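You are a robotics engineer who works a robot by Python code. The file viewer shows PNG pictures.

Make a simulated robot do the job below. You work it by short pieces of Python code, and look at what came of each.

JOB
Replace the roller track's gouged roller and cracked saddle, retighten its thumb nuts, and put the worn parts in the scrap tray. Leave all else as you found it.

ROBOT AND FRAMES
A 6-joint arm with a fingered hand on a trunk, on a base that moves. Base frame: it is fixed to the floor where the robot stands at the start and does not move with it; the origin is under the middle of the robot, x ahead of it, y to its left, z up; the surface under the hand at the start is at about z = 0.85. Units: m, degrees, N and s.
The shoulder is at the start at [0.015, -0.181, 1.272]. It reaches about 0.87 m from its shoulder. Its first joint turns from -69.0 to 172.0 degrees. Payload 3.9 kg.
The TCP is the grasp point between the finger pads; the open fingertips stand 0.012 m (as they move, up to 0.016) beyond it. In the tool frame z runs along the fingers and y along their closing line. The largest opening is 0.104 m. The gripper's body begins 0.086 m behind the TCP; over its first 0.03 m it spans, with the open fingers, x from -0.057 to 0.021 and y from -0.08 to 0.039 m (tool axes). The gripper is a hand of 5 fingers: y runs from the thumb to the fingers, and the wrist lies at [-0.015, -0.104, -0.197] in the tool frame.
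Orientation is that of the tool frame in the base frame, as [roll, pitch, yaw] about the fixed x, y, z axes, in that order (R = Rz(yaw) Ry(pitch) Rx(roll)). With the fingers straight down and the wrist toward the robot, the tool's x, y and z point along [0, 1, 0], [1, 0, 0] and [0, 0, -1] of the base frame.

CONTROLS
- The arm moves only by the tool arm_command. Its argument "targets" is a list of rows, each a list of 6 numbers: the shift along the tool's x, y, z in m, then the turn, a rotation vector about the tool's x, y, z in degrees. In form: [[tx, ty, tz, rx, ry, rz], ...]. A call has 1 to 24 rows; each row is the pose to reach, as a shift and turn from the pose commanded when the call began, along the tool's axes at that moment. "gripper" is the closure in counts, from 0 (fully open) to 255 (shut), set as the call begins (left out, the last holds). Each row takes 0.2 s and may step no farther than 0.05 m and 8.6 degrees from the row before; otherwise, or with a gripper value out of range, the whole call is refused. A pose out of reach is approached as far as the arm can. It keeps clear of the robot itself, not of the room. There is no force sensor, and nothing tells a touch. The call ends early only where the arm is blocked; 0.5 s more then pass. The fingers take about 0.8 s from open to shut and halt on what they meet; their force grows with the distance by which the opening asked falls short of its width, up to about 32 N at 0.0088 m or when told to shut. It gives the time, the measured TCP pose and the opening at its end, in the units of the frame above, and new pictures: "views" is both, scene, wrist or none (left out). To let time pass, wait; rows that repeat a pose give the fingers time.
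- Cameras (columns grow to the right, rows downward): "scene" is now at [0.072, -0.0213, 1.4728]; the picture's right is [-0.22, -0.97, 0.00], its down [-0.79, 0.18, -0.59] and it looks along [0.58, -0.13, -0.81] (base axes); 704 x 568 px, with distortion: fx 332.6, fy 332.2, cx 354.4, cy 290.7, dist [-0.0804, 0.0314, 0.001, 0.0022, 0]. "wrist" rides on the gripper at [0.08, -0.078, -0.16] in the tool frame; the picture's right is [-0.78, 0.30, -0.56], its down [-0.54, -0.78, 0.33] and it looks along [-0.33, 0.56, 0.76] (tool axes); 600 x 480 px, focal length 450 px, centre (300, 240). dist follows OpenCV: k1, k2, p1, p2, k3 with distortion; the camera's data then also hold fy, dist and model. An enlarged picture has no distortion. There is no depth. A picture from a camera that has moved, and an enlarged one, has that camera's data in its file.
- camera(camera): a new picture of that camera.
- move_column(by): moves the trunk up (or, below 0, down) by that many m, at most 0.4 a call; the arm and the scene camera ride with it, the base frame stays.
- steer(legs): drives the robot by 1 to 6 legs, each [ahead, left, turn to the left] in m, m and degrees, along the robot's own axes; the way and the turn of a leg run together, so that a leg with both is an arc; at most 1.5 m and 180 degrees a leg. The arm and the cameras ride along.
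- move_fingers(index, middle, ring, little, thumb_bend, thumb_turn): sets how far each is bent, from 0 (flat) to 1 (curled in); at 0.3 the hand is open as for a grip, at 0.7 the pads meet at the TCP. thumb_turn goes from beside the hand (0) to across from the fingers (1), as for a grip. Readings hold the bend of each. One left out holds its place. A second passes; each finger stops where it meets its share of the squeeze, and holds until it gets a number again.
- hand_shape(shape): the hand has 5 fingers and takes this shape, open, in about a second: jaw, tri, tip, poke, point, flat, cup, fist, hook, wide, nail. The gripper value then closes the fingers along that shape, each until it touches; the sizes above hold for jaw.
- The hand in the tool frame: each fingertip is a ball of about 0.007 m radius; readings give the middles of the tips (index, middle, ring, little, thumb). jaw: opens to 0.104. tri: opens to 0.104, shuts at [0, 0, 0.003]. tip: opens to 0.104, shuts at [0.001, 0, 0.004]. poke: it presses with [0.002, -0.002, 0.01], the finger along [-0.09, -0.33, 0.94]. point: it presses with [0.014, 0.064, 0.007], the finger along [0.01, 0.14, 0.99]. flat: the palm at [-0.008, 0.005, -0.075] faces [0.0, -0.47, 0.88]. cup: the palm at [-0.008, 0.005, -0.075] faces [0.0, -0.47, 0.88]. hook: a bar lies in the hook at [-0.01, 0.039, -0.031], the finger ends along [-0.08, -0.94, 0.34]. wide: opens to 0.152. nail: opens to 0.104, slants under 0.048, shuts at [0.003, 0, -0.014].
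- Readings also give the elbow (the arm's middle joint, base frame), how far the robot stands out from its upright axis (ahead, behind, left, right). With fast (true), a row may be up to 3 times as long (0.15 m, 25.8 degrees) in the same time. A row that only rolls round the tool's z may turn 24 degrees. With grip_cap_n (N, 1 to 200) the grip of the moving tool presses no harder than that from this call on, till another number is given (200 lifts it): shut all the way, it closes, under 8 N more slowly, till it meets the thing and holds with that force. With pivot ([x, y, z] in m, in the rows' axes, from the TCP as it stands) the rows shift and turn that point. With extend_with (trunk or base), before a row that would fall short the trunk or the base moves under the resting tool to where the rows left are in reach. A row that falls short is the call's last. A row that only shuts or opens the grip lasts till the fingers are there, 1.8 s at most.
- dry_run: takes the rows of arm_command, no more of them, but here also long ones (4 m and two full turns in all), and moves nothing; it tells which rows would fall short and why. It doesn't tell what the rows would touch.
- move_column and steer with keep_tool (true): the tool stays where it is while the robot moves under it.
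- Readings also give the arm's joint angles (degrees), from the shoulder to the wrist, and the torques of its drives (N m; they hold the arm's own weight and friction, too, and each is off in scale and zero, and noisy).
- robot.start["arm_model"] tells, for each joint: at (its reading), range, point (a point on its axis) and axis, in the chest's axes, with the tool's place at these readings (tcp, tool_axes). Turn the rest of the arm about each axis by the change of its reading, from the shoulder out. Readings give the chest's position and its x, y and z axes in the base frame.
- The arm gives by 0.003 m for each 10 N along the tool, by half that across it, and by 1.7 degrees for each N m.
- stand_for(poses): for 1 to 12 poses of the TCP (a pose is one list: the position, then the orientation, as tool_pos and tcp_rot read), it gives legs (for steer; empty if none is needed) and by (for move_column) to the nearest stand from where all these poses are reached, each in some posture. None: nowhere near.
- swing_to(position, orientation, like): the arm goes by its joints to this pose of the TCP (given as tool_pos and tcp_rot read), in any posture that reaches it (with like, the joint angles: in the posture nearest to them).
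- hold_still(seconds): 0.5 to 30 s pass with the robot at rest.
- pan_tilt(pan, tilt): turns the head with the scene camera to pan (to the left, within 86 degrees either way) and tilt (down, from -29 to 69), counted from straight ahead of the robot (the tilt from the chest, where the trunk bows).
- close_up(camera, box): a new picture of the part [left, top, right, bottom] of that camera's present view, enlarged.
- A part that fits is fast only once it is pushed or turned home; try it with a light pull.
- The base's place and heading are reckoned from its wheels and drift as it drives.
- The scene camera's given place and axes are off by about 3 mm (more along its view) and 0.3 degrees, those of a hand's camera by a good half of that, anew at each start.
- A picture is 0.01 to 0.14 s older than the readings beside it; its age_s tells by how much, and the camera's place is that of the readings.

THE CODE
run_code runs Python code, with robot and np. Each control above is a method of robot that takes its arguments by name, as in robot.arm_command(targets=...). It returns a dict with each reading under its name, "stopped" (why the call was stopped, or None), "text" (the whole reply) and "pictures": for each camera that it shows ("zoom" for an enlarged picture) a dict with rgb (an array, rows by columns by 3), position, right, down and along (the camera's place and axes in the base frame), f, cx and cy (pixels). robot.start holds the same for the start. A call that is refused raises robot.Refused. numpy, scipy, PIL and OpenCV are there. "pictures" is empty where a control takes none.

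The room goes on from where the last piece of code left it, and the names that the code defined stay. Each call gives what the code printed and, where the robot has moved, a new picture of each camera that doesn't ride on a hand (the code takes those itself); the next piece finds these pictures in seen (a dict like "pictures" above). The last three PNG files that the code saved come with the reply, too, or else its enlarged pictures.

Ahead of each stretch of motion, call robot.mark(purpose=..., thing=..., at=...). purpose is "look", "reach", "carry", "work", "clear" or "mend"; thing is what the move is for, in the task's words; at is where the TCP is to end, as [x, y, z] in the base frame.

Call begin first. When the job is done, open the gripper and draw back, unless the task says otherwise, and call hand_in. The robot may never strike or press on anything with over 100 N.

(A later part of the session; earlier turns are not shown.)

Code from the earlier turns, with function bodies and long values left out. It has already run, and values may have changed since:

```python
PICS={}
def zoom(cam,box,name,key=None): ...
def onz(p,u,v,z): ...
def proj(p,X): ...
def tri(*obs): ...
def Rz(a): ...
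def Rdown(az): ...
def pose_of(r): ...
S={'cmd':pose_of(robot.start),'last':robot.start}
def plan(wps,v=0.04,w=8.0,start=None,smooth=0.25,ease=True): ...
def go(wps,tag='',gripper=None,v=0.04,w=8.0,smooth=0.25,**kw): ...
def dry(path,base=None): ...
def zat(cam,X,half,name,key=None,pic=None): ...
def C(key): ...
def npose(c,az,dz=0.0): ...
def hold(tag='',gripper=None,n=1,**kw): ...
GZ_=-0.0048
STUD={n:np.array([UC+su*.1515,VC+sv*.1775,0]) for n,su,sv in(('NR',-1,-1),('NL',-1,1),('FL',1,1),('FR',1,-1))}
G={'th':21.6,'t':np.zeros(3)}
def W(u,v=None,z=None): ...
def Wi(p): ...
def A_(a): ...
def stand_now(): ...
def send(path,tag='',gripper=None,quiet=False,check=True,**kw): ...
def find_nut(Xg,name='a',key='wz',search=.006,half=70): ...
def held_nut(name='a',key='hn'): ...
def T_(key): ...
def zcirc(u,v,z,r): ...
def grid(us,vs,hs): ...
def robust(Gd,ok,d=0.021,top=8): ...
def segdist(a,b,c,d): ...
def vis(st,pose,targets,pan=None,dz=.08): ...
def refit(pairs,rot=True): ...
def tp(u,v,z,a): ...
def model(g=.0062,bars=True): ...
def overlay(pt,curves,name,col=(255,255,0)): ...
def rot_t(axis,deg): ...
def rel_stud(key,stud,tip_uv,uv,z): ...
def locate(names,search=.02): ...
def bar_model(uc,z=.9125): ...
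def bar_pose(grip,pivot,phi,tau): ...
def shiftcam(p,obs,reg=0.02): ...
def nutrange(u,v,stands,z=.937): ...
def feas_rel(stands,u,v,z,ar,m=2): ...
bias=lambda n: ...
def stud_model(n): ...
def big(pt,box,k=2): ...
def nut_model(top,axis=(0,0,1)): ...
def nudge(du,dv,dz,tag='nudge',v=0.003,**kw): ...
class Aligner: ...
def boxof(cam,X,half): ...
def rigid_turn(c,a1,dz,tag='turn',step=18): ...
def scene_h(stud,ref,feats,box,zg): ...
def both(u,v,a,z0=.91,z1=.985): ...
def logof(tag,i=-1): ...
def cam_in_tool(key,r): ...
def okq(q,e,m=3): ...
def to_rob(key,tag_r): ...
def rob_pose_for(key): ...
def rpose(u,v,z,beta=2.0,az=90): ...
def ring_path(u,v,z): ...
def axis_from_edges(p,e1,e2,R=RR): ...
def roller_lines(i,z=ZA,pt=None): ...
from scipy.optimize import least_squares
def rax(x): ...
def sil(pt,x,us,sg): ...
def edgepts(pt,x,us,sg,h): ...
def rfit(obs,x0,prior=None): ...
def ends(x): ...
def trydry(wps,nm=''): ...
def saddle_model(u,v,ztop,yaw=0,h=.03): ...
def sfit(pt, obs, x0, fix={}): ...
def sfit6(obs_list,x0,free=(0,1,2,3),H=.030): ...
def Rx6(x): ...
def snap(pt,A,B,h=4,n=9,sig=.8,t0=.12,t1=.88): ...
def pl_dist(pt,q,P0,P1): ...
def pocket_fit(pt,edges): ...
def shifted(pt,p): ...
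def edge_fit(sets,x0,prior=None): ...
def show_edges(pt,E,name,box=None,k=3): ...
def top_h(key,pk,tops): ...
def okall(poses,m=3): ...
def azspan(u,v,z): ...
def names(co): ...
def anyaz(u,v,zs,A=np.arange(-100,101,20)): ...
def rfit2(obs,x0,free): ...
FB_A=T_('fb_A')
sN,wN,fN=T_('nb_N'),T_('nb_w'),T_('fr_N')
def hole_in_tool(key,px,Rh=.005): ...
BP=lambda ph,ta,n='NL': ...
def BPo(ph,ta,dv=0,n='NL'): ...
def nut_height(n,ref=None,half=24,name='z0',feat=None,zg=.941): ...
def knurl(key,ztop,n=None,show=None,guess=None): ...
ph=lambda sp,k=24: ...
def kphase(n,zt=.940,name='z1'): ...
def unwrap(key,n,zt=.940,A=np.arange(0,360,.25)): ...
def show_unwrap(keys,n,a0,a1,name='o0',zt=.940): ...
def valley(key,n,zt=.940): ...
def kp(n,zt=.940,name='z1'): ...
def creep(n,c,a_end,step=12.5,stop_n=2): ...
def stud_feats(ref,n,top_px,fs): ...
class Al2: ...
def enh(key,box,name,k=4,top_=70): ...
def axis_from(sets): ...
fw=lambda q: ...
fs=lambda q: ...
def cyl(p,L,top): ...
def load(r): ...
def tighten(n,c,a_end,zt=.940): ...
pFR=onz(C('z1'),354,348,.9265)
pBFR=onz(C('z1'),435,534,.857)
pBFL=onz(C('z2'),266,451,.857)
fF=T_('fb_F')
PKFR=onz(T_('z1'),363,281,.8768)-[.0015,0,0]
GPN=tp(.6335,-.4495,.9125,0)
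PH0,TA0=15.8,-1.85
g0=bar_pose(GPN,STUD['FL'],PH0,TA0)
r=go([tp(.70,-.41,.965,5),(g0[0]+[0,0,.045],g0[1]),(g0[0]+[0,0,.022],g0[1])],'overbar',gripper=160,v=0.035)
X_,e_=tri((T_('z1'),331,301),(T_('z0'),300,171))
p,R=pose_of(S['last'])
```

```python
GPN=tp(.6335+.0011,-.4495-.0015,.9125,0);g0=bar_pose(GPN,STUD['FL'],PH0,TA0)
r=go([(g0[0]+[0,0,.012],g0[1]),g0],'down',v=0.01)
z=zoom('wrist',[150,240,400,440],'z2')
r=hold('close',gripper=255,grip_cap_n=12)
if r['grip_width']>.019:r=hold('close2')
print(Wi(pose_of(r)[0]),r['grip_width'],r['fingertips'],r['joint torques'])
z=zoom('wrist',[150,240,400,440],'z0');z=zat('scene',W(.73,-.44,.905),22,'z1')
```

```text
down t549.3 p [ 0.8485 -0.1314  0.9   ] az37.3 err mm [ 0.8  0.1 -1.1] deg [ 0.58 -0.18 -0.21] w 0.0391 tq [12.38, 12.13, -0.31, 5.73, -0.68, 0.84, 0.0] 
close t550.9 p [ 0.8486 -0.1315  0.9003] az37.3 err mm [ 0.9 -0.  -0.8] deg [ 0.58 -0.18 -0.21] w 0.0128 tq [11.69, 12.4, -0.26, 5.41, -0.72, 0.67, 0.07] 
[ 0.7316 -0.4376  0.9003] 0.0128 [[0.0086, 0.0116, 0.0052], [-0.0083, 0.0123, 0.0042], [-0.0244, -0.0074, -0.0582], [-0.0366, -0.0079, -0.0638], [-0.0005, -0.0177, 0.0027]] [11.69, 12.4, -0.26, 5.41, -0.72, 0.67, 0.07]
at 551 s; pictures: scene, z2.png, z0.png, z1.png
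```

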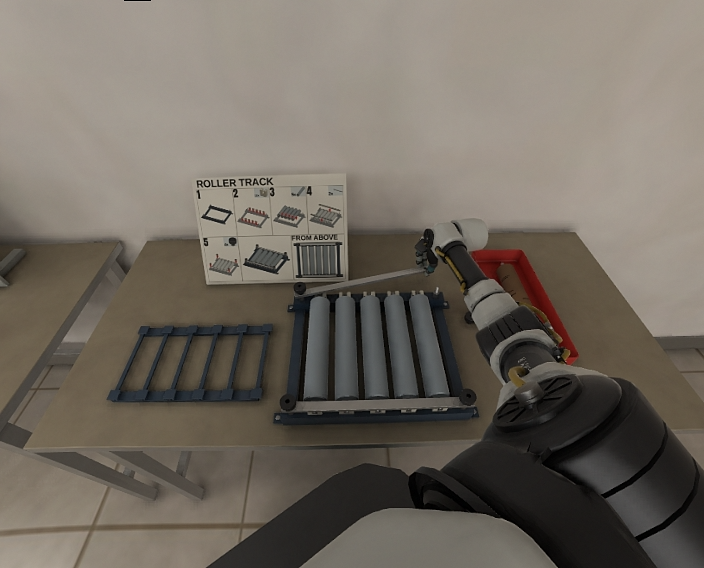

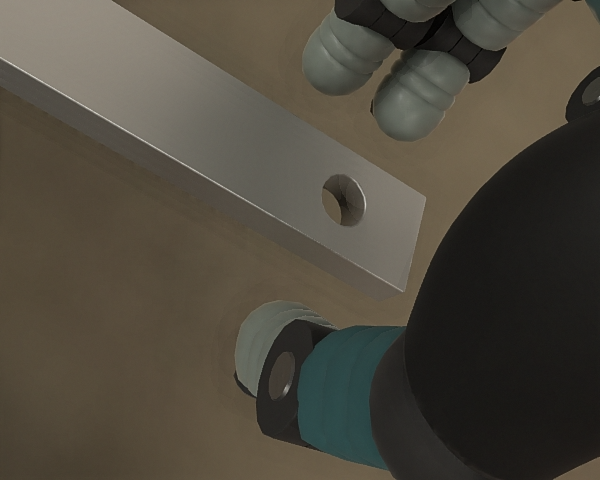

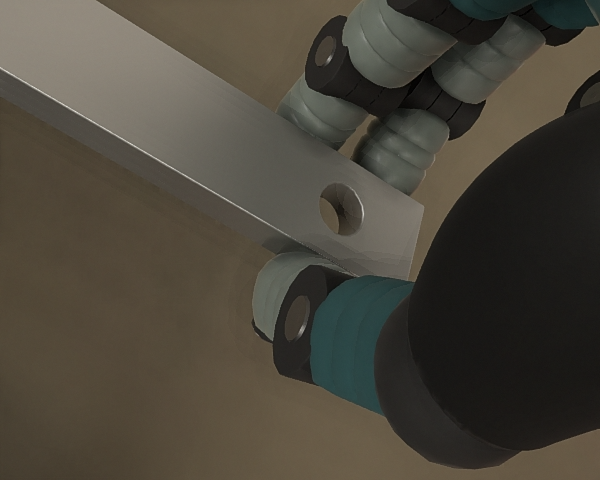

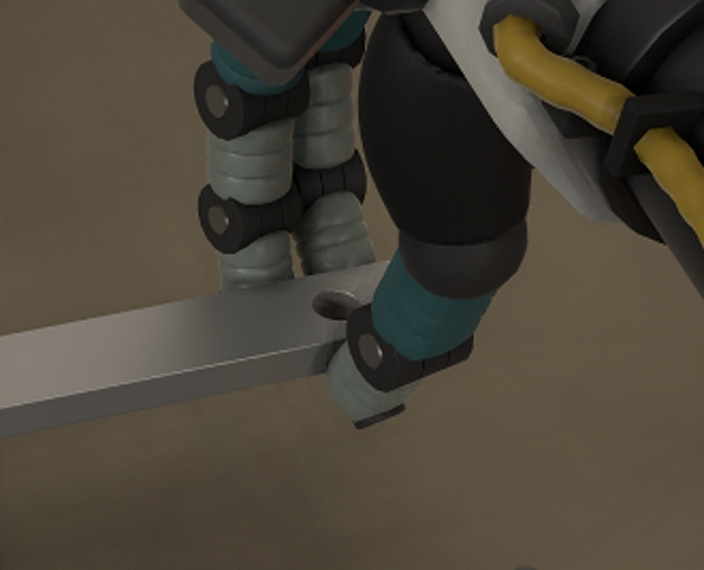

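```python
robot.mark(purpose='carry',thing='far keeper bar',at=list(W(.6355,-.451,.9125)))
BP=lambda ph,ta,n='FL':bar_pose(GPN,STUD[n],ph,ta)
r=go([BP(PH0,1.5),BP(PH0-2,4.0),BP(9,4.8),BP(4,4.8),BP(.1,4.8),BP(.1,4.2)],'swing',v=0.012,smooth=.2)
print(Wi(pose_of(r)[0]),r['grip_width'],r['fingertips'],r['joint torques'])
z=zoom('wrist',[130,240,380,440],'z0');z=zat('scene',W(.6335,-.46,.915),22,'z1')
```

```text
swing t554.3 p [ 0.7632 -0.1791  0.9367] az21.6 err mm [-0.4 -0.6 -1.7] deg [ 0.58 -0.09 -0.17] w 0.0117 tq [7.88, 13.04, -0.32, 4.08, -1.28, 0.46, 0.0] 
[ 0.6346 -0.4503  0.9367] 0.0117 [[0.01, 0.0109, 0.0047], [-0.0094, 0.0099, 0.0035], [-0.0261, -0.0033, -0.0665], [-0.0362, -0.0058, -0.071], [0.0, -0.019, 0.0035]] [7.88, 13.04, -0.32, 4.08, -1.28, 0.46, 0.0]
at 554 s; pictures: scene, z0.png, z1.png
```

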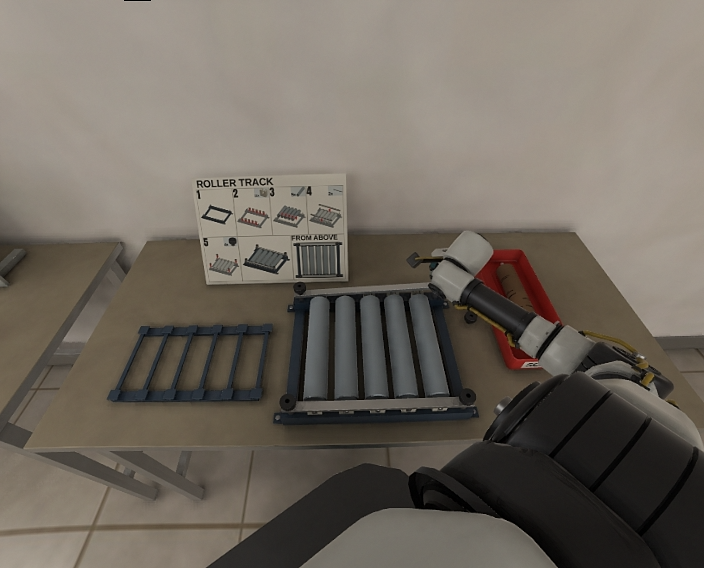

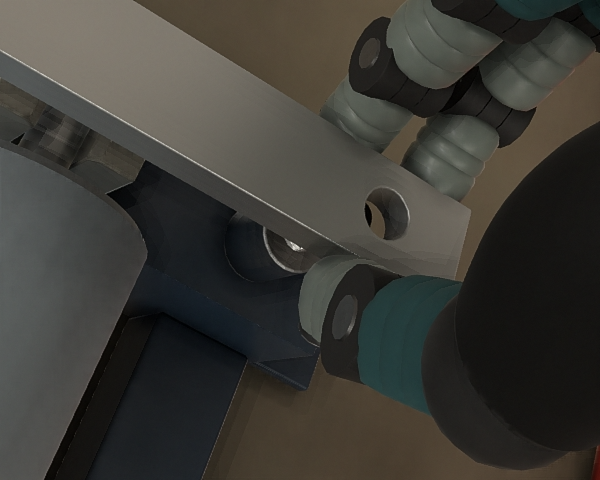

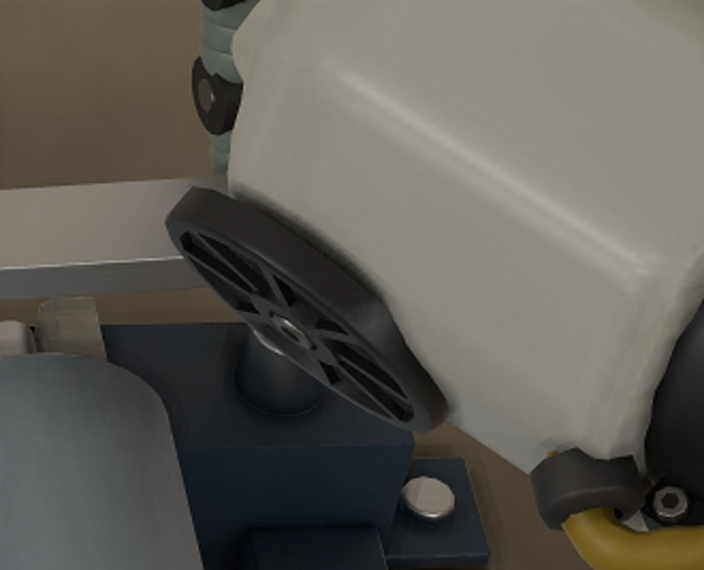

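```python
pw_t,ps_t=T_('z0'),T_('z1');ref=T_('fb_F')
FE_FR=stud_feats(ref,'FR',(354,348),[((425,497),.89),((435,534),.857),((338,409),.9065)]);print(np.round(FE_FR,4))
qs=shiftcam(ps_t,[(FE_FR[0],415,446),(FE_FR[1],428,495)])
# standoff's top ring in the wrist picture
ringpx=[(264,228),(263,240),(268,254),(280,266),(295,272),(305,272)]
def ringres(y):return np.array([np.linalg.norm(onz(pw_t,*q,.9065)[:2]-y[:2])-y[2] for q in ringpx])*1e3
s_=least_squares(lambda y:np.r_[ringres(y),(y[2]-.0077)*3e3],[.6335,-.4525,.008],x_scale=1e-3);print('ring',s_.x,s_.fun.round(2))
qw=dict(pw_t);qw['position']=pw_t['position']+np.r_[STUD['FR'][:2]-s_.x[:2],0]
piv=np.r_[STUD['FL'][:2],.9125]
def barframe(y):
    H=y[:3];a=H-piv;a/=np.linalg.norm(a);w=np.cross([0,0,1.],a);w/=np.linalg.norm(w);n=np.cross(a,w);c,s=np.cos(y[3]),np.sin(y[3]);return H,a,c*w+s*n,c*n-s*w
EB=[(qw,snap(pw_t,(0,44),(340,247),h=3),-1,0),(qw,snap(pw_t,(135,0),(320,116),h=3),1,0),(qw,snap(pw_t,(0,77),(225,208),h=3),-1,1),
    (qs,snap(ps_t,(0,268),(185,259),h=3),-1,0),(qs,snap(ps_t,(0,190),(185,178),h=3),1,0),(qs,snap(ps_t,(0,300),(200,289),h=3),-1,1)]
def bres(y):
    H,a,w,n=barframe(y);o=[]
    for p,Q,sg,bt in EB:
        P0=H+w*sg*.0099-n*(.0059 if bt else .0001);o+=[pl_dist(p,q,P0,P0-a*.05) for q in Q]
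    o+=list((proj(qw,H)-np.array([387,213]))/3);return np.array(o)
s2=least_squares(bres,[.6335,-.4525,.938,0],x_scale=[1e-3]*3+[.05],loss='soft_l1',f_scale=.2);H,a,w,n=barframe(s2.x)
print('w',w,'roll',np.degrees(s2.x[3]).round(1),'hole top rel',((H-np.r_[STUD['FR'][:2],.9265])*1e3).round(1),'bottom',((H-n*.006-np.r_[STUD['FR'][:2],.9265])*1e3).round(1),np.abs(s2.fun).mean().round(2))
print('by height',onz(qw,387,213,.9377))
md=[zcirc(*STUD['FR'][:2],.9065,.0078),zcirc(*STUD['FR'][:2],.89,.008),zcirc(*STUD['FR'][:2],.9265,.0028)]+[np.array([H+w*sg*.01-n*d_+a*.016,H+w*sg*.01-n*d_-a*.1]) for sg,d_ in((1,0),(-1,0),(-1,.006))]
overlay(qw,md,'o0');overlay(qs,md,'o1')
```

```text
[[ 0.6174 -0.4735  0.89  ]
 [ 0.6328 -0.4861  0.857 ]
 [ 0.6319 -0.4521  0.9065]]
ring [ 0.633  -0.4511  0.0077] [-0.24  0.16  0.17 -0.09 -0.1   0.04 -0.02]
w [ 0.9988 -0.0057 -0.0494] roll -2.8 hole top rel [-0.8 -0.5 10. ] bottom [-1.1 -0.9  4. ] 0.36
by height [ 0.6322 -0.4523  0.9377]
at 554 s; pictures: o0.png, o1.png
```

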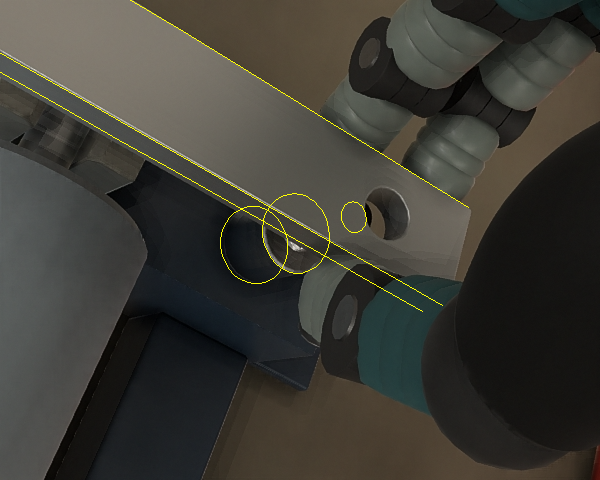

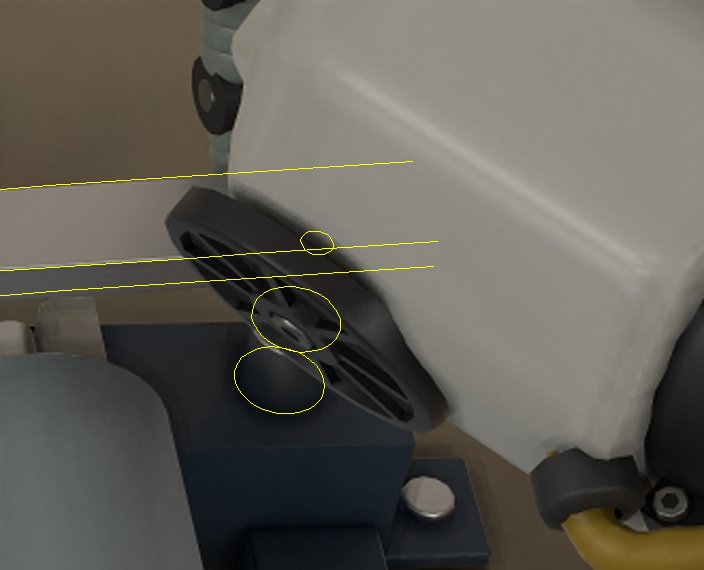

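```python
print(ps_t['f'],pw_t['f'])
def barframe2(y):
    H=y[:3];a=np.array([y[4],-1,y[5]]);a/=np.linalg.norm(a);w=np.cross([0,0,1.],a);w/=np.linalg.norm(w);n=np.cross(a,w);c,s=np.cos(y[3]),np.sin(y[3]);return H,a,c*w+s*n,c*n-s*w
EB=[(qw,snap(pw_t,(0,43),(345,250),h=4),-1,0),(qw,snap(pw_t,(135,0),(320,116),h=4),1,0),(qw,snap(pw_t,(0,77),(225,208),h=5),-1,1),
    (qs,snap(ps_t,(0,268),(185,259),h=3),-1,0),(qs,snap(ps_t,(0,190),(185,178),h=3),1,0),(qs,snap(ps_t,(0,300),(200,289),h=4),-1,1)]
def bres2(y):
    H,a,w,n=barframe2(y);o=[]
    for p,Q,sg,bt in EB:
        P0=H+w*sg*.0099-n*(y[6] if bt else .0001);o+=[pl_dist(p,q,P0,P0-a*.05) for q in Q]
    o+=list((proj(qw,H)-np.array([387,213]))/3)+list((proj(qw,H+a*.016+w*.01)-np.array([471,210]))/6)+[y[4]*50,(y[5]-.07)*30];return np.array(o)
for r0 in(0,-.25):
    s2=least_squares(bres2,[.6335,-.4525,.938,r0,0,.07,.006],x_scale=[1e-3]*3+[.05,.01,.01,1e-3],loss='soft_l1',f_scale=.2);H,a,w,n=barframe2(s2.x)
    print(s2.x.round(4),'roll',np.degrees(s2.x[3]).round(1),'top',((H-np.r_[STUD['FR'][:2],.9265])*1e3).round(1),'bottom',((H-n*s2.x[6]-np.r_[STUD['FR'][:2],.9265])*1e3).round(1),np.abs(s2.fun).mean().round(2))
show_edges(pw_t,[e_[1] for e_ in EB[:3]],'o0',(0,0,480,320),2)
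```

```text
4907.4 1079.6
[ 0.6326 -0.4529  0.9369 -0.0569 -0.0029  0.07    0.0075] roll -3.3 top [-0.9 -0.4 10.4] bottom [-1.3 -0.9  2.8] 0.13
[ 0.6326 -0.4529  0.9369 -0.0569 -0.0029  0.07    0.0075] roll -3.3 top [-0.9 -0.4 10.4] bottom [-1.3 -0.9  2.8] 0.13
at 554 s; pictures: o0.png
```

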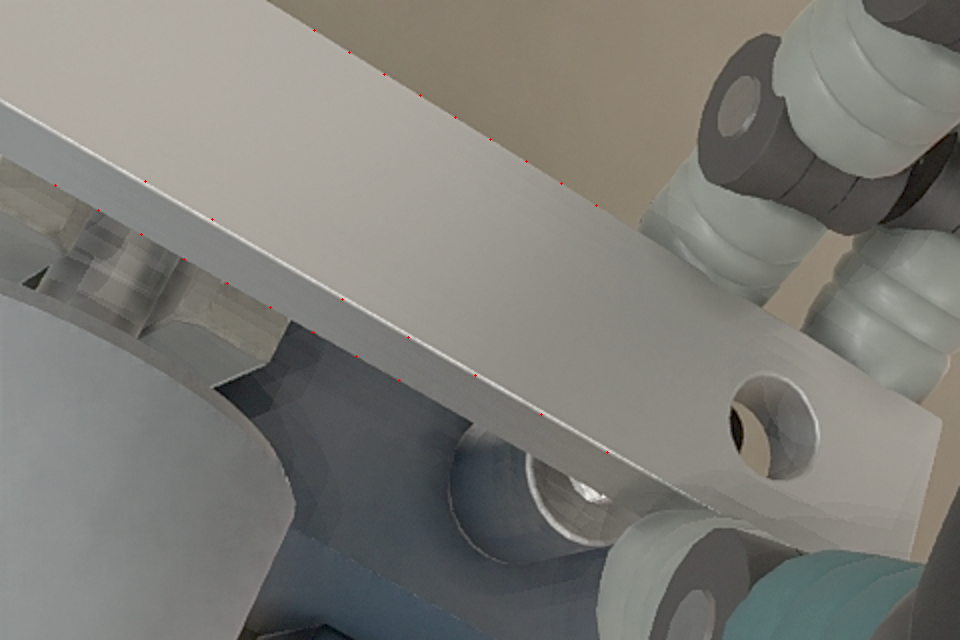

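```python
def BPo(ph,ta,dv=0):
    p_,R_=BP(ph,ta,'FL');return p_+Rz(G['th'])@[0,dv,0],R_
r=go([BPo(.29,4.0,.0009),BPo(.29,2.5,.0009)],'onto',v=0.003)
print(Wi(pose_of(r)[0]),r['grip_width'],r['joint torques'])
z=zoom('wrist',[130,240,380,440],'z0')
```

```text
onto t555.6 p [ 0.7648 -0.177   0.9334] az22.3 err mm [0.2 0.9 5.5] deg [ 0.54 -0.53  0.35] w 0.0121 tq [4.32, 9.13, -0.24, 3.12, 0.07, 0.29, 0.03] 
[ 0.6369 -0.4489  0.9334] 0.0121 [4.32, 9.13, -0.24, 3.12, 0.07, 0.29, 0.03]
at 556 s; pictures: scene, z0.png
```

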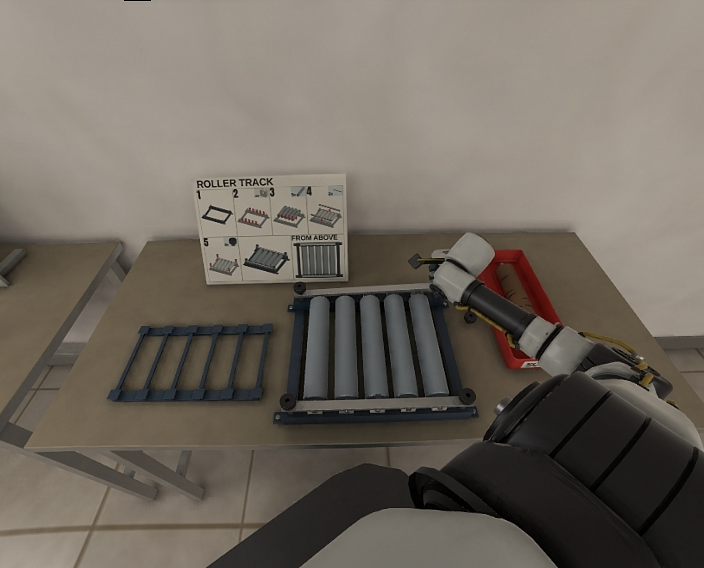

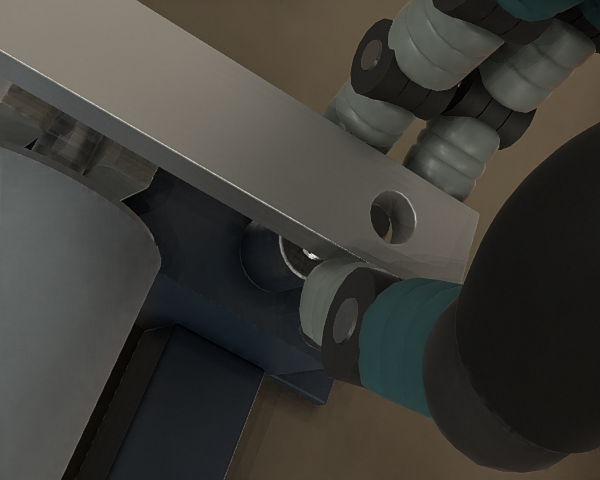

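```python
z=zoom('wrist',[240,295,320,359],'x','hz');enh('hz',(0,0,600,480),'o0',2,150)
pw_t=T_('z0');ringpx=[(280,238),(280,250),(286,264),(297,275),(304,279)]
s_=least_squares(lambda y:np.r_[ringres(y),(y[2]-.0077)*3e3],[.6335,-.4525,.008],x_scale=1e-3);print('ring',s_.x,s_.fun.round(2))
qw=dict(pw_t);qw['position']=pw_t['position']+np.r_[STUD['FR'][:2]-s_.x[:2],0]
print([((onz(qw,393,217,z_)-np.r_[STUD['FR'][:2],.9265])*1e3).round(1) for z_ in(.9325,.9335,.9345)])
```

```text
ring [ 0.6328 -0.4519  0.0077] [-0.16  0.13  0.09 -0.05 -0.05 -0.01]
[array([ 0.4, -0.4,  6. ]), array([-0.1,  0.2,  7. ]), array([-0.6,  0.8,  8. ])]
at 556 s; pictures: x.png, o0.png
```

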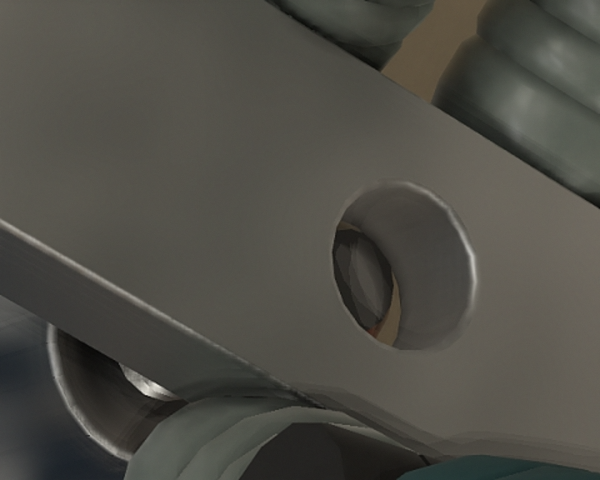

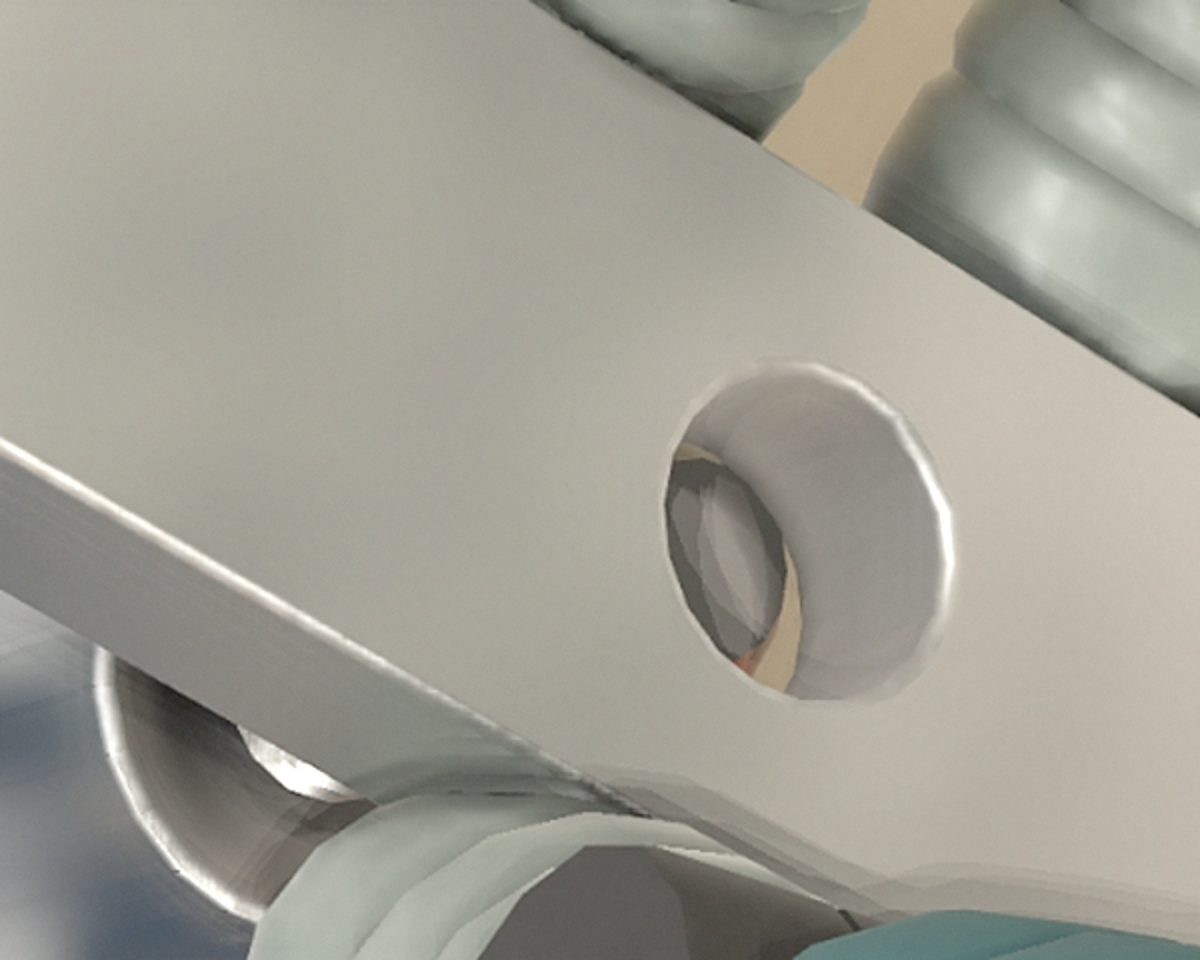

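```python
robot.mark(purpose='mend',thing='far keeper bar',at=list(W(.637,-.451,.928)))
r=send([BPo(.33,3.2,.0008),BPo(.45,3.5,.0005),BPo(.54,3.5,.0003),BPo(.54,3.25,.0003),BPo(.54,3.0,.0003)],'slide')
print(Wi(pose_of(r)[0]),r['grip_width'],r['joint torques'])
z=zoom('wrist',[240,295,320,359],'x','hz');enh('hz',(0,0,600,480),'o0',2,150)
```

```text
slide t556.9 p [ 0.7671 -0.1771  0.931 ] az22.1 err mm [0.9 0.6 0. ] deg [ 0.61 -0.18 -0.11] w 0.0119 tq [7.71, 12.84, -0.59, 4.19, -1.35, 0.52, 0.05] 
[ 0.639  -0.4499  0.931 ] 0.0119 [7.71, 12.84, -0.59, 4.19, -1.35, 0.52, 0.05]
at 557 s; pictures: scene, x.png, o0.png
```

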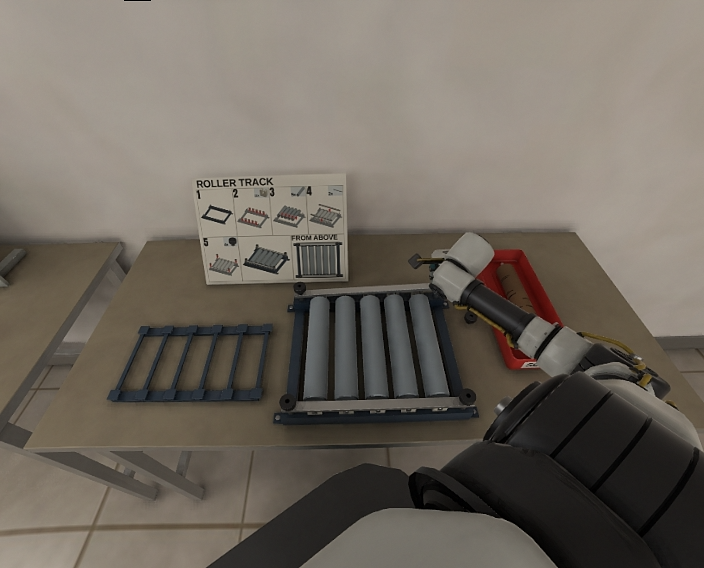

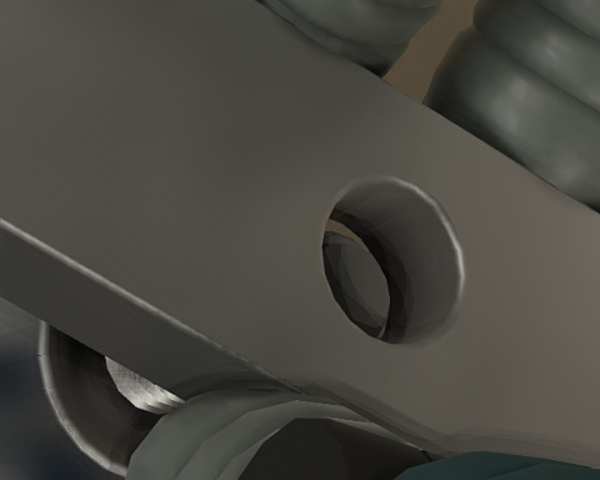

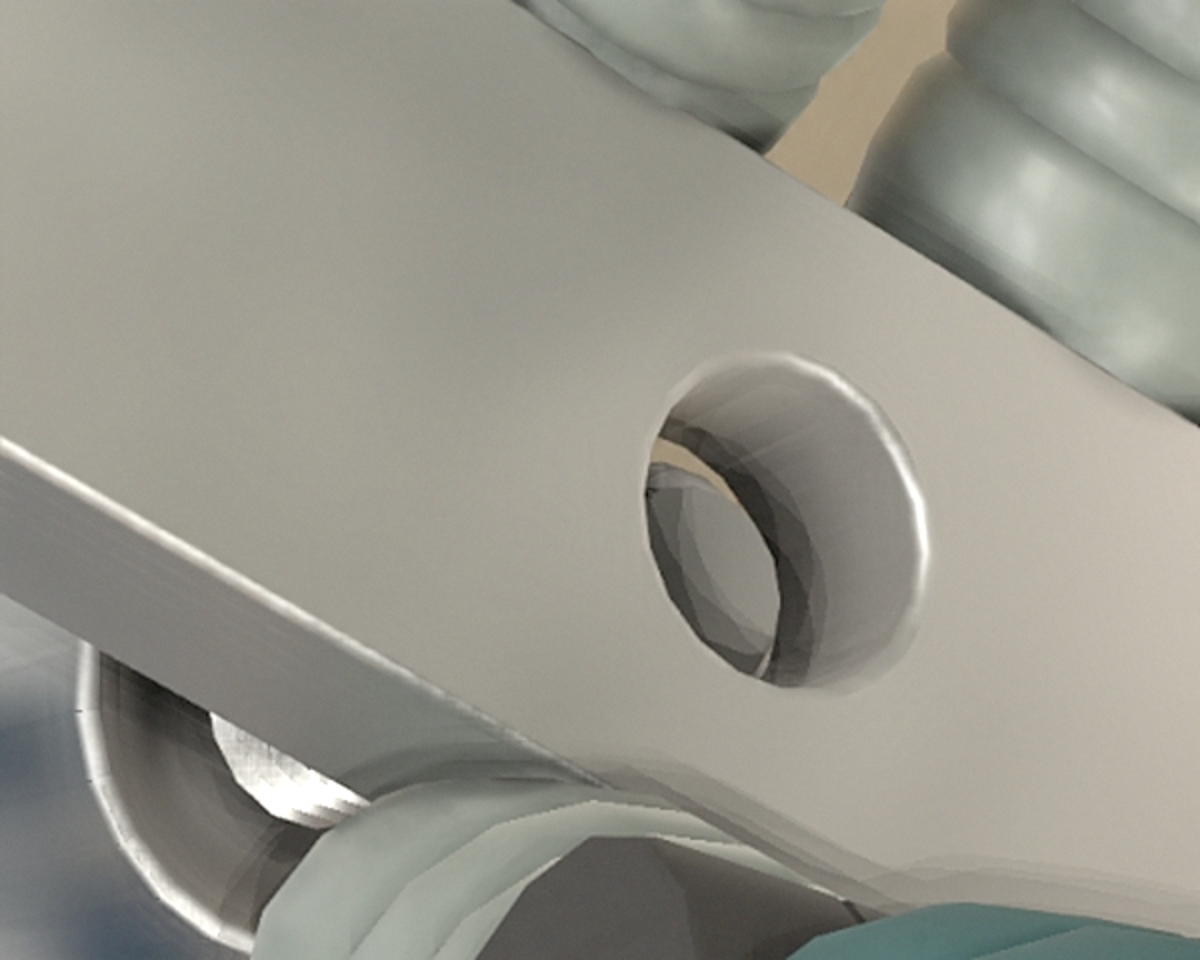

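```python
robot.mark(purpose='carry',thing='far keeper bar',at=list(W(.637,-.451,.9125)))
r=go([BPo(.48,1.8,.0003),BPo(.42,-.05,.0003)],'seat',v=0.004)
print(Wi(pose_of(r)[0]),r['grip_width'],r['joint torques'])
z=zoom('wrist',[130,240,380,440],'z0');z=zat('scene',W(.6335,-.30,.905),70,'z1')
```

```text
seat t558.3 p [ 0.7665 -0.1766  0.9121] az22.0 err mm [ 0.8  1.9 -0.1] deg [ 0.47 -0.24 -0.11] w 0.0119 tq [6.51, 12.48, -0.36, 4.22, -0.9, 0.63, 0.09] 
[ 0.6386 -0.4492  0.9121] 0.0119 [6.51, 12.48, -0.36, 4.22, -0.9, 0.63, 0.09]
at 558 s; pictures: scene, z0.png, z1.png
```

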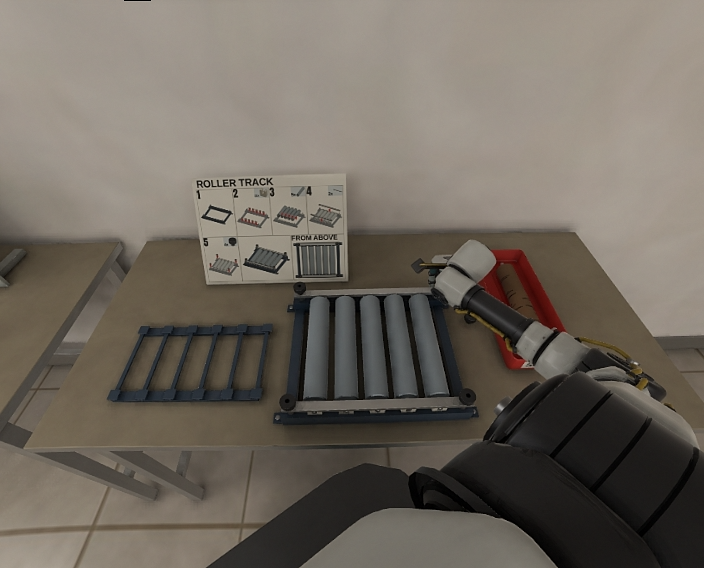

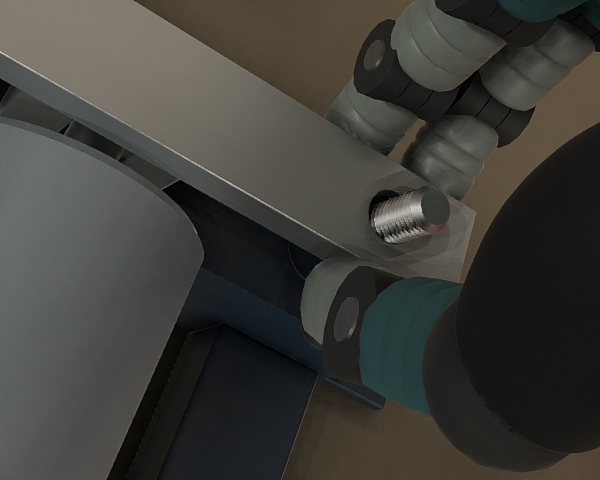

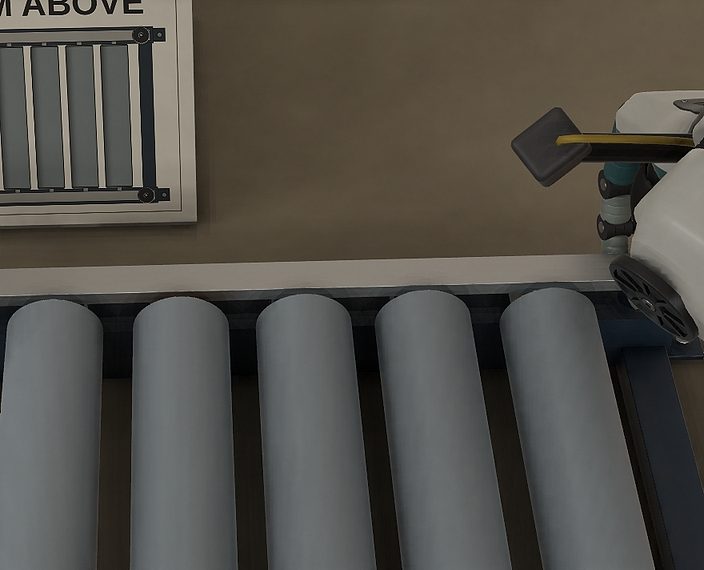

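```python
pk=W(PKFR[0],PKFR[1],.8768);cF=W(.6335,-.4525,.9265)
for azp in(62,70):
    w1=[tp(.6375,-.451,.955,0),tp(.635,-.465,.958,45),npose(pk,A_(azp+5),.075),npose(pk,A_(azp),.022),npose(pk,A_(azp),GZ_)]
    w2=[npose(pk,A_(azp),.04),npose(pk+Rz(G['th'])@[.005,.008,0],A_(azp+8),.088),npose(cF,A_(80),.039),npose(cF,A_(80),.0275),npose(cF,A_(80),.012)]
    print(azp,dry(plan(w1,.03,8))[:160]);print(azp,dry(w1+w2)[:160])
for a0 in(80,90):
    t=dry([tp(.6375,-.451,.955,0),npose(cF,A_(45),.03),npose(cF,A_(a0),.03),npose(cF,A_(a0),.012)]+[npose(cF,A_(a_),.012) for a_ in range(a0-15,-131,-15)]);print(a0,t[:260])
```

```text
62 every row is in reach
fingertips at the last pose, as now bent (base frame): [[0.732, -0.271, 0.865], [0.749, -0.273, 0.866], [0.764, -0.291, 0.936], [0.775, -0
62 every row is in reach
fingertips at the last pose, as now bent (base frame): [[0.751, -0.173, 0.932], [0.769, -0.17, 0.934], [0.788, -0.182, 1.004], [0.799, -0.
70 every row is in reach
fingertips at the last pose, as now bent (base frame): [[0.73, -0.273, 0.865], [0.748, -0.272, 0.866], [0.765, -0.287, 0.936], [0.776, -0.
70 every row is in reach
fingertips at the last pose, as now bent (base frame): [[0.751, -0.173, 0.932], [0.769, -0.17, 0.934], [0.788, -0.182, 1.004], [0.799, -0.
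80 every row is in reach
fingertips at the last pose, as now bent (base frame): [[0.77, -0.194, 0.932], [0.752, -0.189, 0.933], [0.741, -0.17, 1.003], [0.731, -0.164, 1.008], [0.77, -0.163, 0.935]]
90 every row is in reach
fingertips at the last pose, as now bent (base frame): [[0.772, -0.193, 0.932], [0.754, -0.191, 0.933], [0.739, -0.174, 1.003], [0.728, -0.17, 1.008], [0.767, -0.162, 0.935]]
at 558 s; pictures: scene
```

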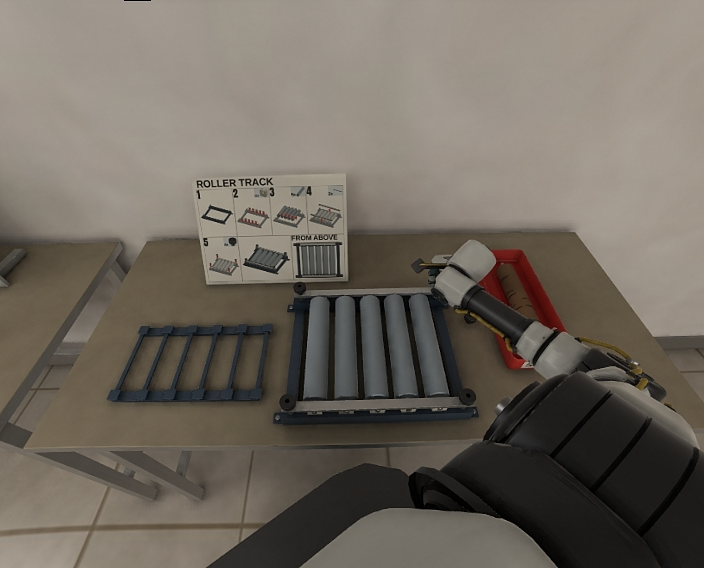

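```python
robot.mark(purpose='clear',thing='far keeper bar',at=list(W(.6375,-.451,.955)))
r=hold('open',gripper=160)
r=go([tp(.6375,-.451,.95,0)],'up',v=0.02)
robot.mark(purpose='reach',thing='far right thumb nut',at=list(pk+[0,0,GZ_]))
azp=66
r=go([tp(.635,-.465,.958,45),npose(pk,A_(azp+4),.075),npose(pk,A_(azp),.022)],'overFR',gripper=130,v=0.03,w=8)
Xn=find_nut(pk,'z1');p,R=pose_of(r);print(Wi(Xn),Wi(p),Wi(S['cmd'][0]),'in tool',R.T@(Xn-p))
z=zat('scene',W(.6335,-.465,.912),24,'z0','FRref');FRref=T_('FRref')
```

```text
open t559.8 p [ 0.7656 -0.1773  0.9121] az22.0 err mm [-0.1  1.2 -0.1] deg [ 0.47 -0.24 -0.11] w 0.0387 tq [7.28, 13.55, -0.39, 4.24, -1.13, 0.6, 0.09] 
up t560.9 p [ 0.7672 -0.1794  0.9497] az22.0 err mm [ 1.1 -0.7 -0.3] deg [ 0.43 -0.26  0.31] w 0.0387 tq [7.36, 13.09, -0.36, 3.27, -1.12, 0.56, 0.02] 
overFR t564.3 p [ 0.7379 -0.2849  0.897 ] az87.7 err mm [-0.6 -0.9 -1.8] deg [ 0.39 -0.22  0.01] w 0.0491 tq [5.27, 16.53, -0.33, 1.24, 0.06, 0.3, 0.01] 
nut px [312.6 242.2] score 0.20 off mm [ 0.3 -0.6  0. ]
[ 0.5741 -0.5391  0.8768] [ 0.572  -0.5392  0.897 ] [ 0.5729 -0.5387  0.8988] in tool [-0.0018  0.0008  0.0202]
at 564 s; pictures: scene, z1.png, z0.png
```

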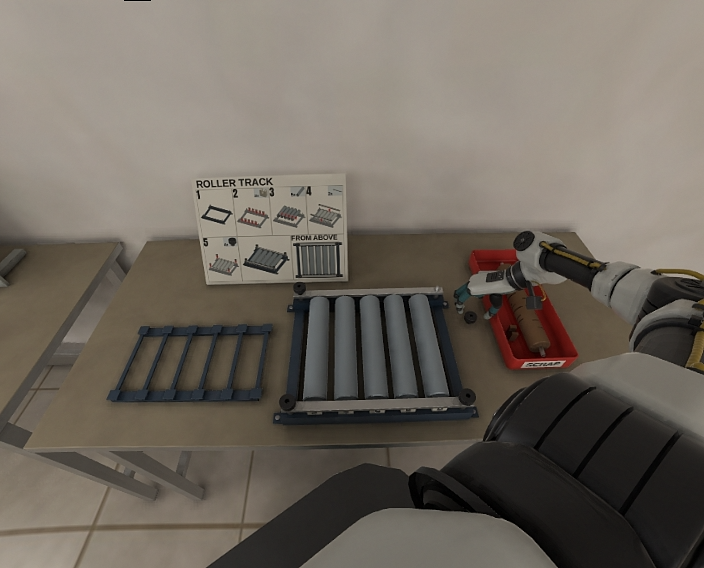

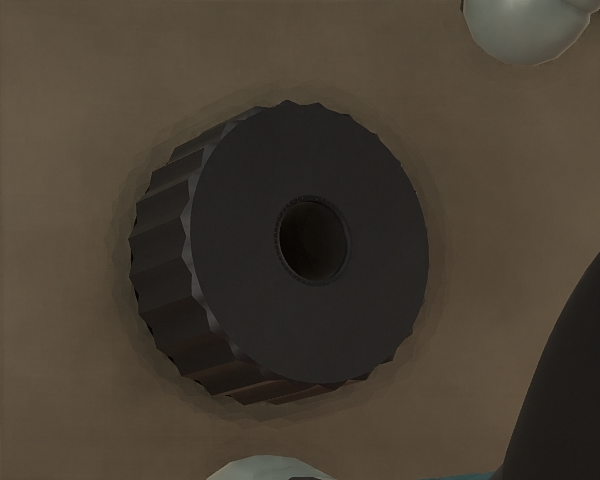

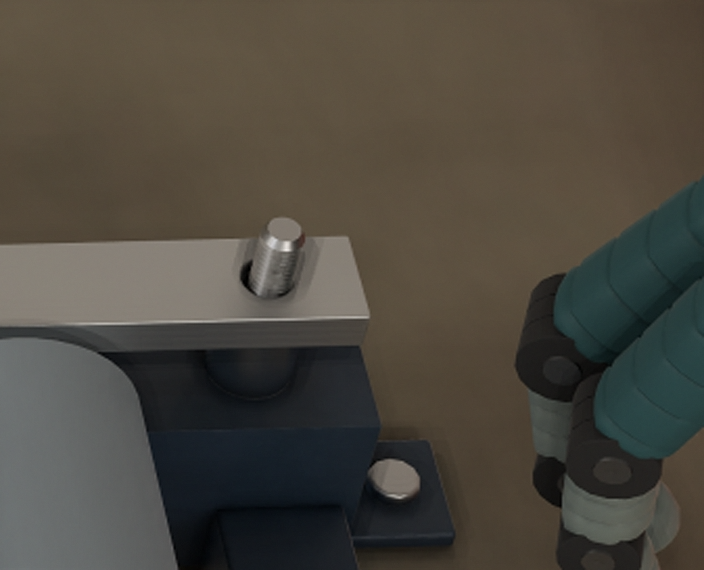

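```python
pk2=pk+Rz(G['th'])@[.0007,-.0003,.0012]
r=go([npose(pk2,A_(azp),GZ_)],'down',v=0.012)
r=hold('grip',gripper=255,grip_cap_n=14)
if r['grip_width']>.031:r=hold('grip2')
print(r['fingertips'],Wi(pose_of(r)[0]))
zH,cH,scH=held_nut('z2');p,R=pose_of(r);NT=R.T@(onz(zH,*cH,.8768)-p);print('nut in tool',NT,scH)
robot.mark(purpose='carry',thing='far right thumb nut',at=list(cF+[0,0,.0127]))
AZ0=84
def npose2(c,az,dz):
    R=Rdown(az);return np.array(c,float)-R@np.r_[NT[:2],0]+[0,0,dz],R
w2=[npose(pk2,A_(azp),.04),npose(pk2+Rz(G['th'])@[.005,.008,0],A_(azp+8),.088),npose2(cF,A_(AZ0),.039),npose2(cF,A_(AZ0),.0285)]
r=go(w2,'overstud',v=0.025,w=8,smooth=.2)
print(Wi(pose_of(r)[0]),r['fingertips'])
z=zat('scene',W(.6335,-.46,.92),24,'z0','al_s');z=zat('wrist',W(.6335,-.458,.925),100,'z1','al_w')
```

```text
down t565.5 p [ 0.7387 -0.2857  0.871 ] az87.7 err mm [-0.6 -1.6 -2.2] deg [ 0.39 -0.22  0.01] w 0.0491 tq [5.9, 16.6, -0.58, 1.2, -0.07, 0.22, 0.07] 
grip t567.3 p [ 0.739  -0.2856  0.8713] az87.7 err mm [-0.3 -1.5 -1.9] deg [ 0.49 -0.22  0.01] w 0.0232 tq [5.16, 16.66, -0.61, 1.47, 0.07, 0.25, 0.11] 
[[0.0085, 0.0191, 0.0045], [-0.0088, 0.0199, 0.0042], [-0.0255, -0.0076, -0.0593], [-0.0356, -0.0071, -0.0661], [0.0003, -0.0202, 0.0026]] [ 0.5728 -0.5403  0.8713]
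nut in tool [-0.0026  0.0011 -0.0055] 0.20204239151243866
overstud t569.6 p [ 0.7611 -0.1818  0.9549] az105.6 err mm [ 0.4  1.6 -0.1] deg [ 0.77 -0.51 -0.09] w 0.0255 tq [9.62, 15.25, -0.74, 4.23, 0.18, 0.28, 0.1] 
[ 0.6317 -0.452   0.9549] [[0.0081, 0.0193, 0.0038], [-0.0091, 0.0197, 0.0032], [-0.0261, -0.0048, -0.0654], [-0.0367, -0.005, -0.071], [0.0003, -0.0202, 0.0026]]
at 570 s; pictures: scene, z2.png, z0.png, z1.png
```

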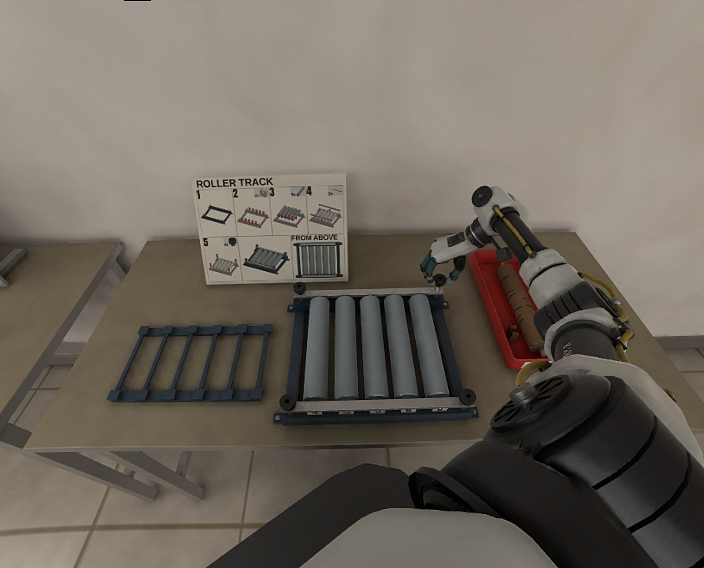

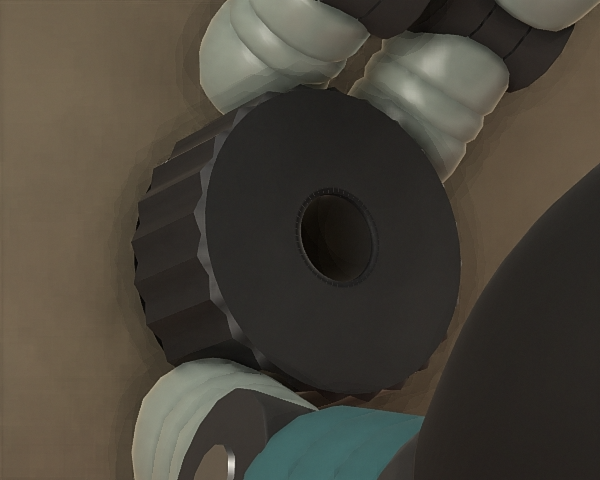

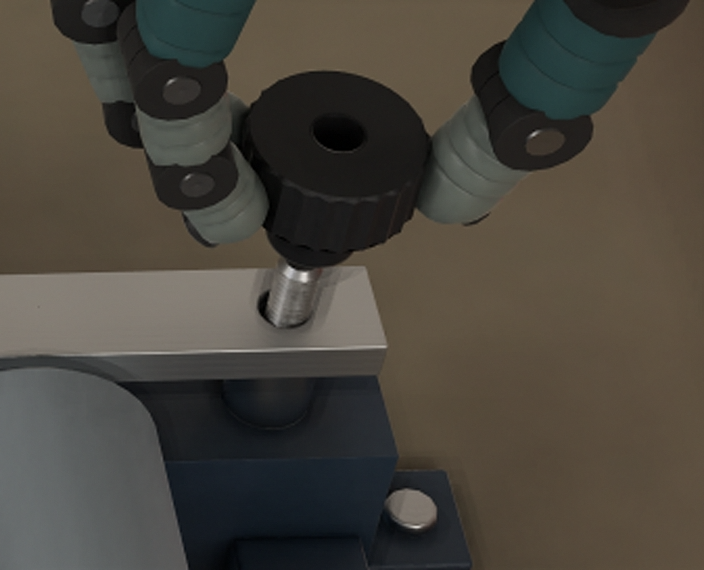

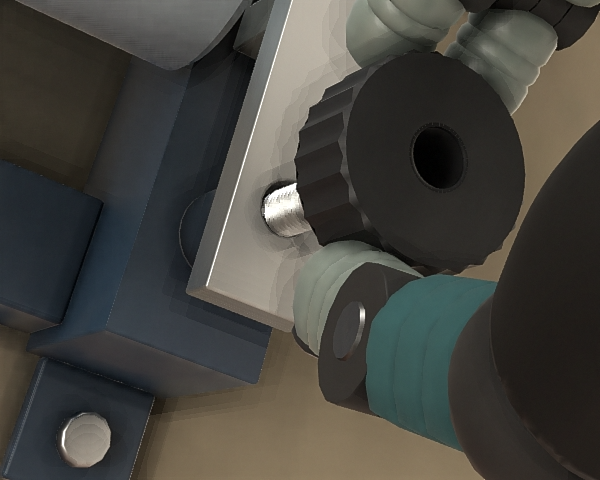

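```python
FE_FR=stud_feats(FRref,'FR',(284,228),[((369,317),.9125),((380,427),.89),((395,477),.857)]);print(np.round(FE_FR,4))
AL=Al2('FR',FE_FR,'al_s','al_w',[(387,347),(398,457),(413,507)],[(204,289),(106,331),(85,439)],(W(.6335,-.46,.92),24),(W(.6335,-.458,.925),100))
rel=AL.first(np.array([.6335,-.4525,.96]));top=np.r_[STUD['FR'][:2],.9265]+rel
z=zat('scene',W(*top)-[0,0,.014],12,'x','ts');z=zat('wrist',W(*top)-[0,0,.012],55,'x','tw')
enh('ts',(250,150,470,430),'z0');enh('tw',(40,0,560,470),'z1',2,110)
```

```text
[[ 0.6242 -0.4685  0.9125]
 [ 0.6173 -0.4736  0.89  ]
 [ 0.6325 -0.4863  0.857 ]]
nut top rel stud mm [-1.4  0.4 33.9] [0.0001, 0.0001] [np.float64(0.39), np.float64(0.42)] [array([338., 132.]), array([439., 157.])]
at 570 s; pictures: x.png, z0.png, z1.png
```

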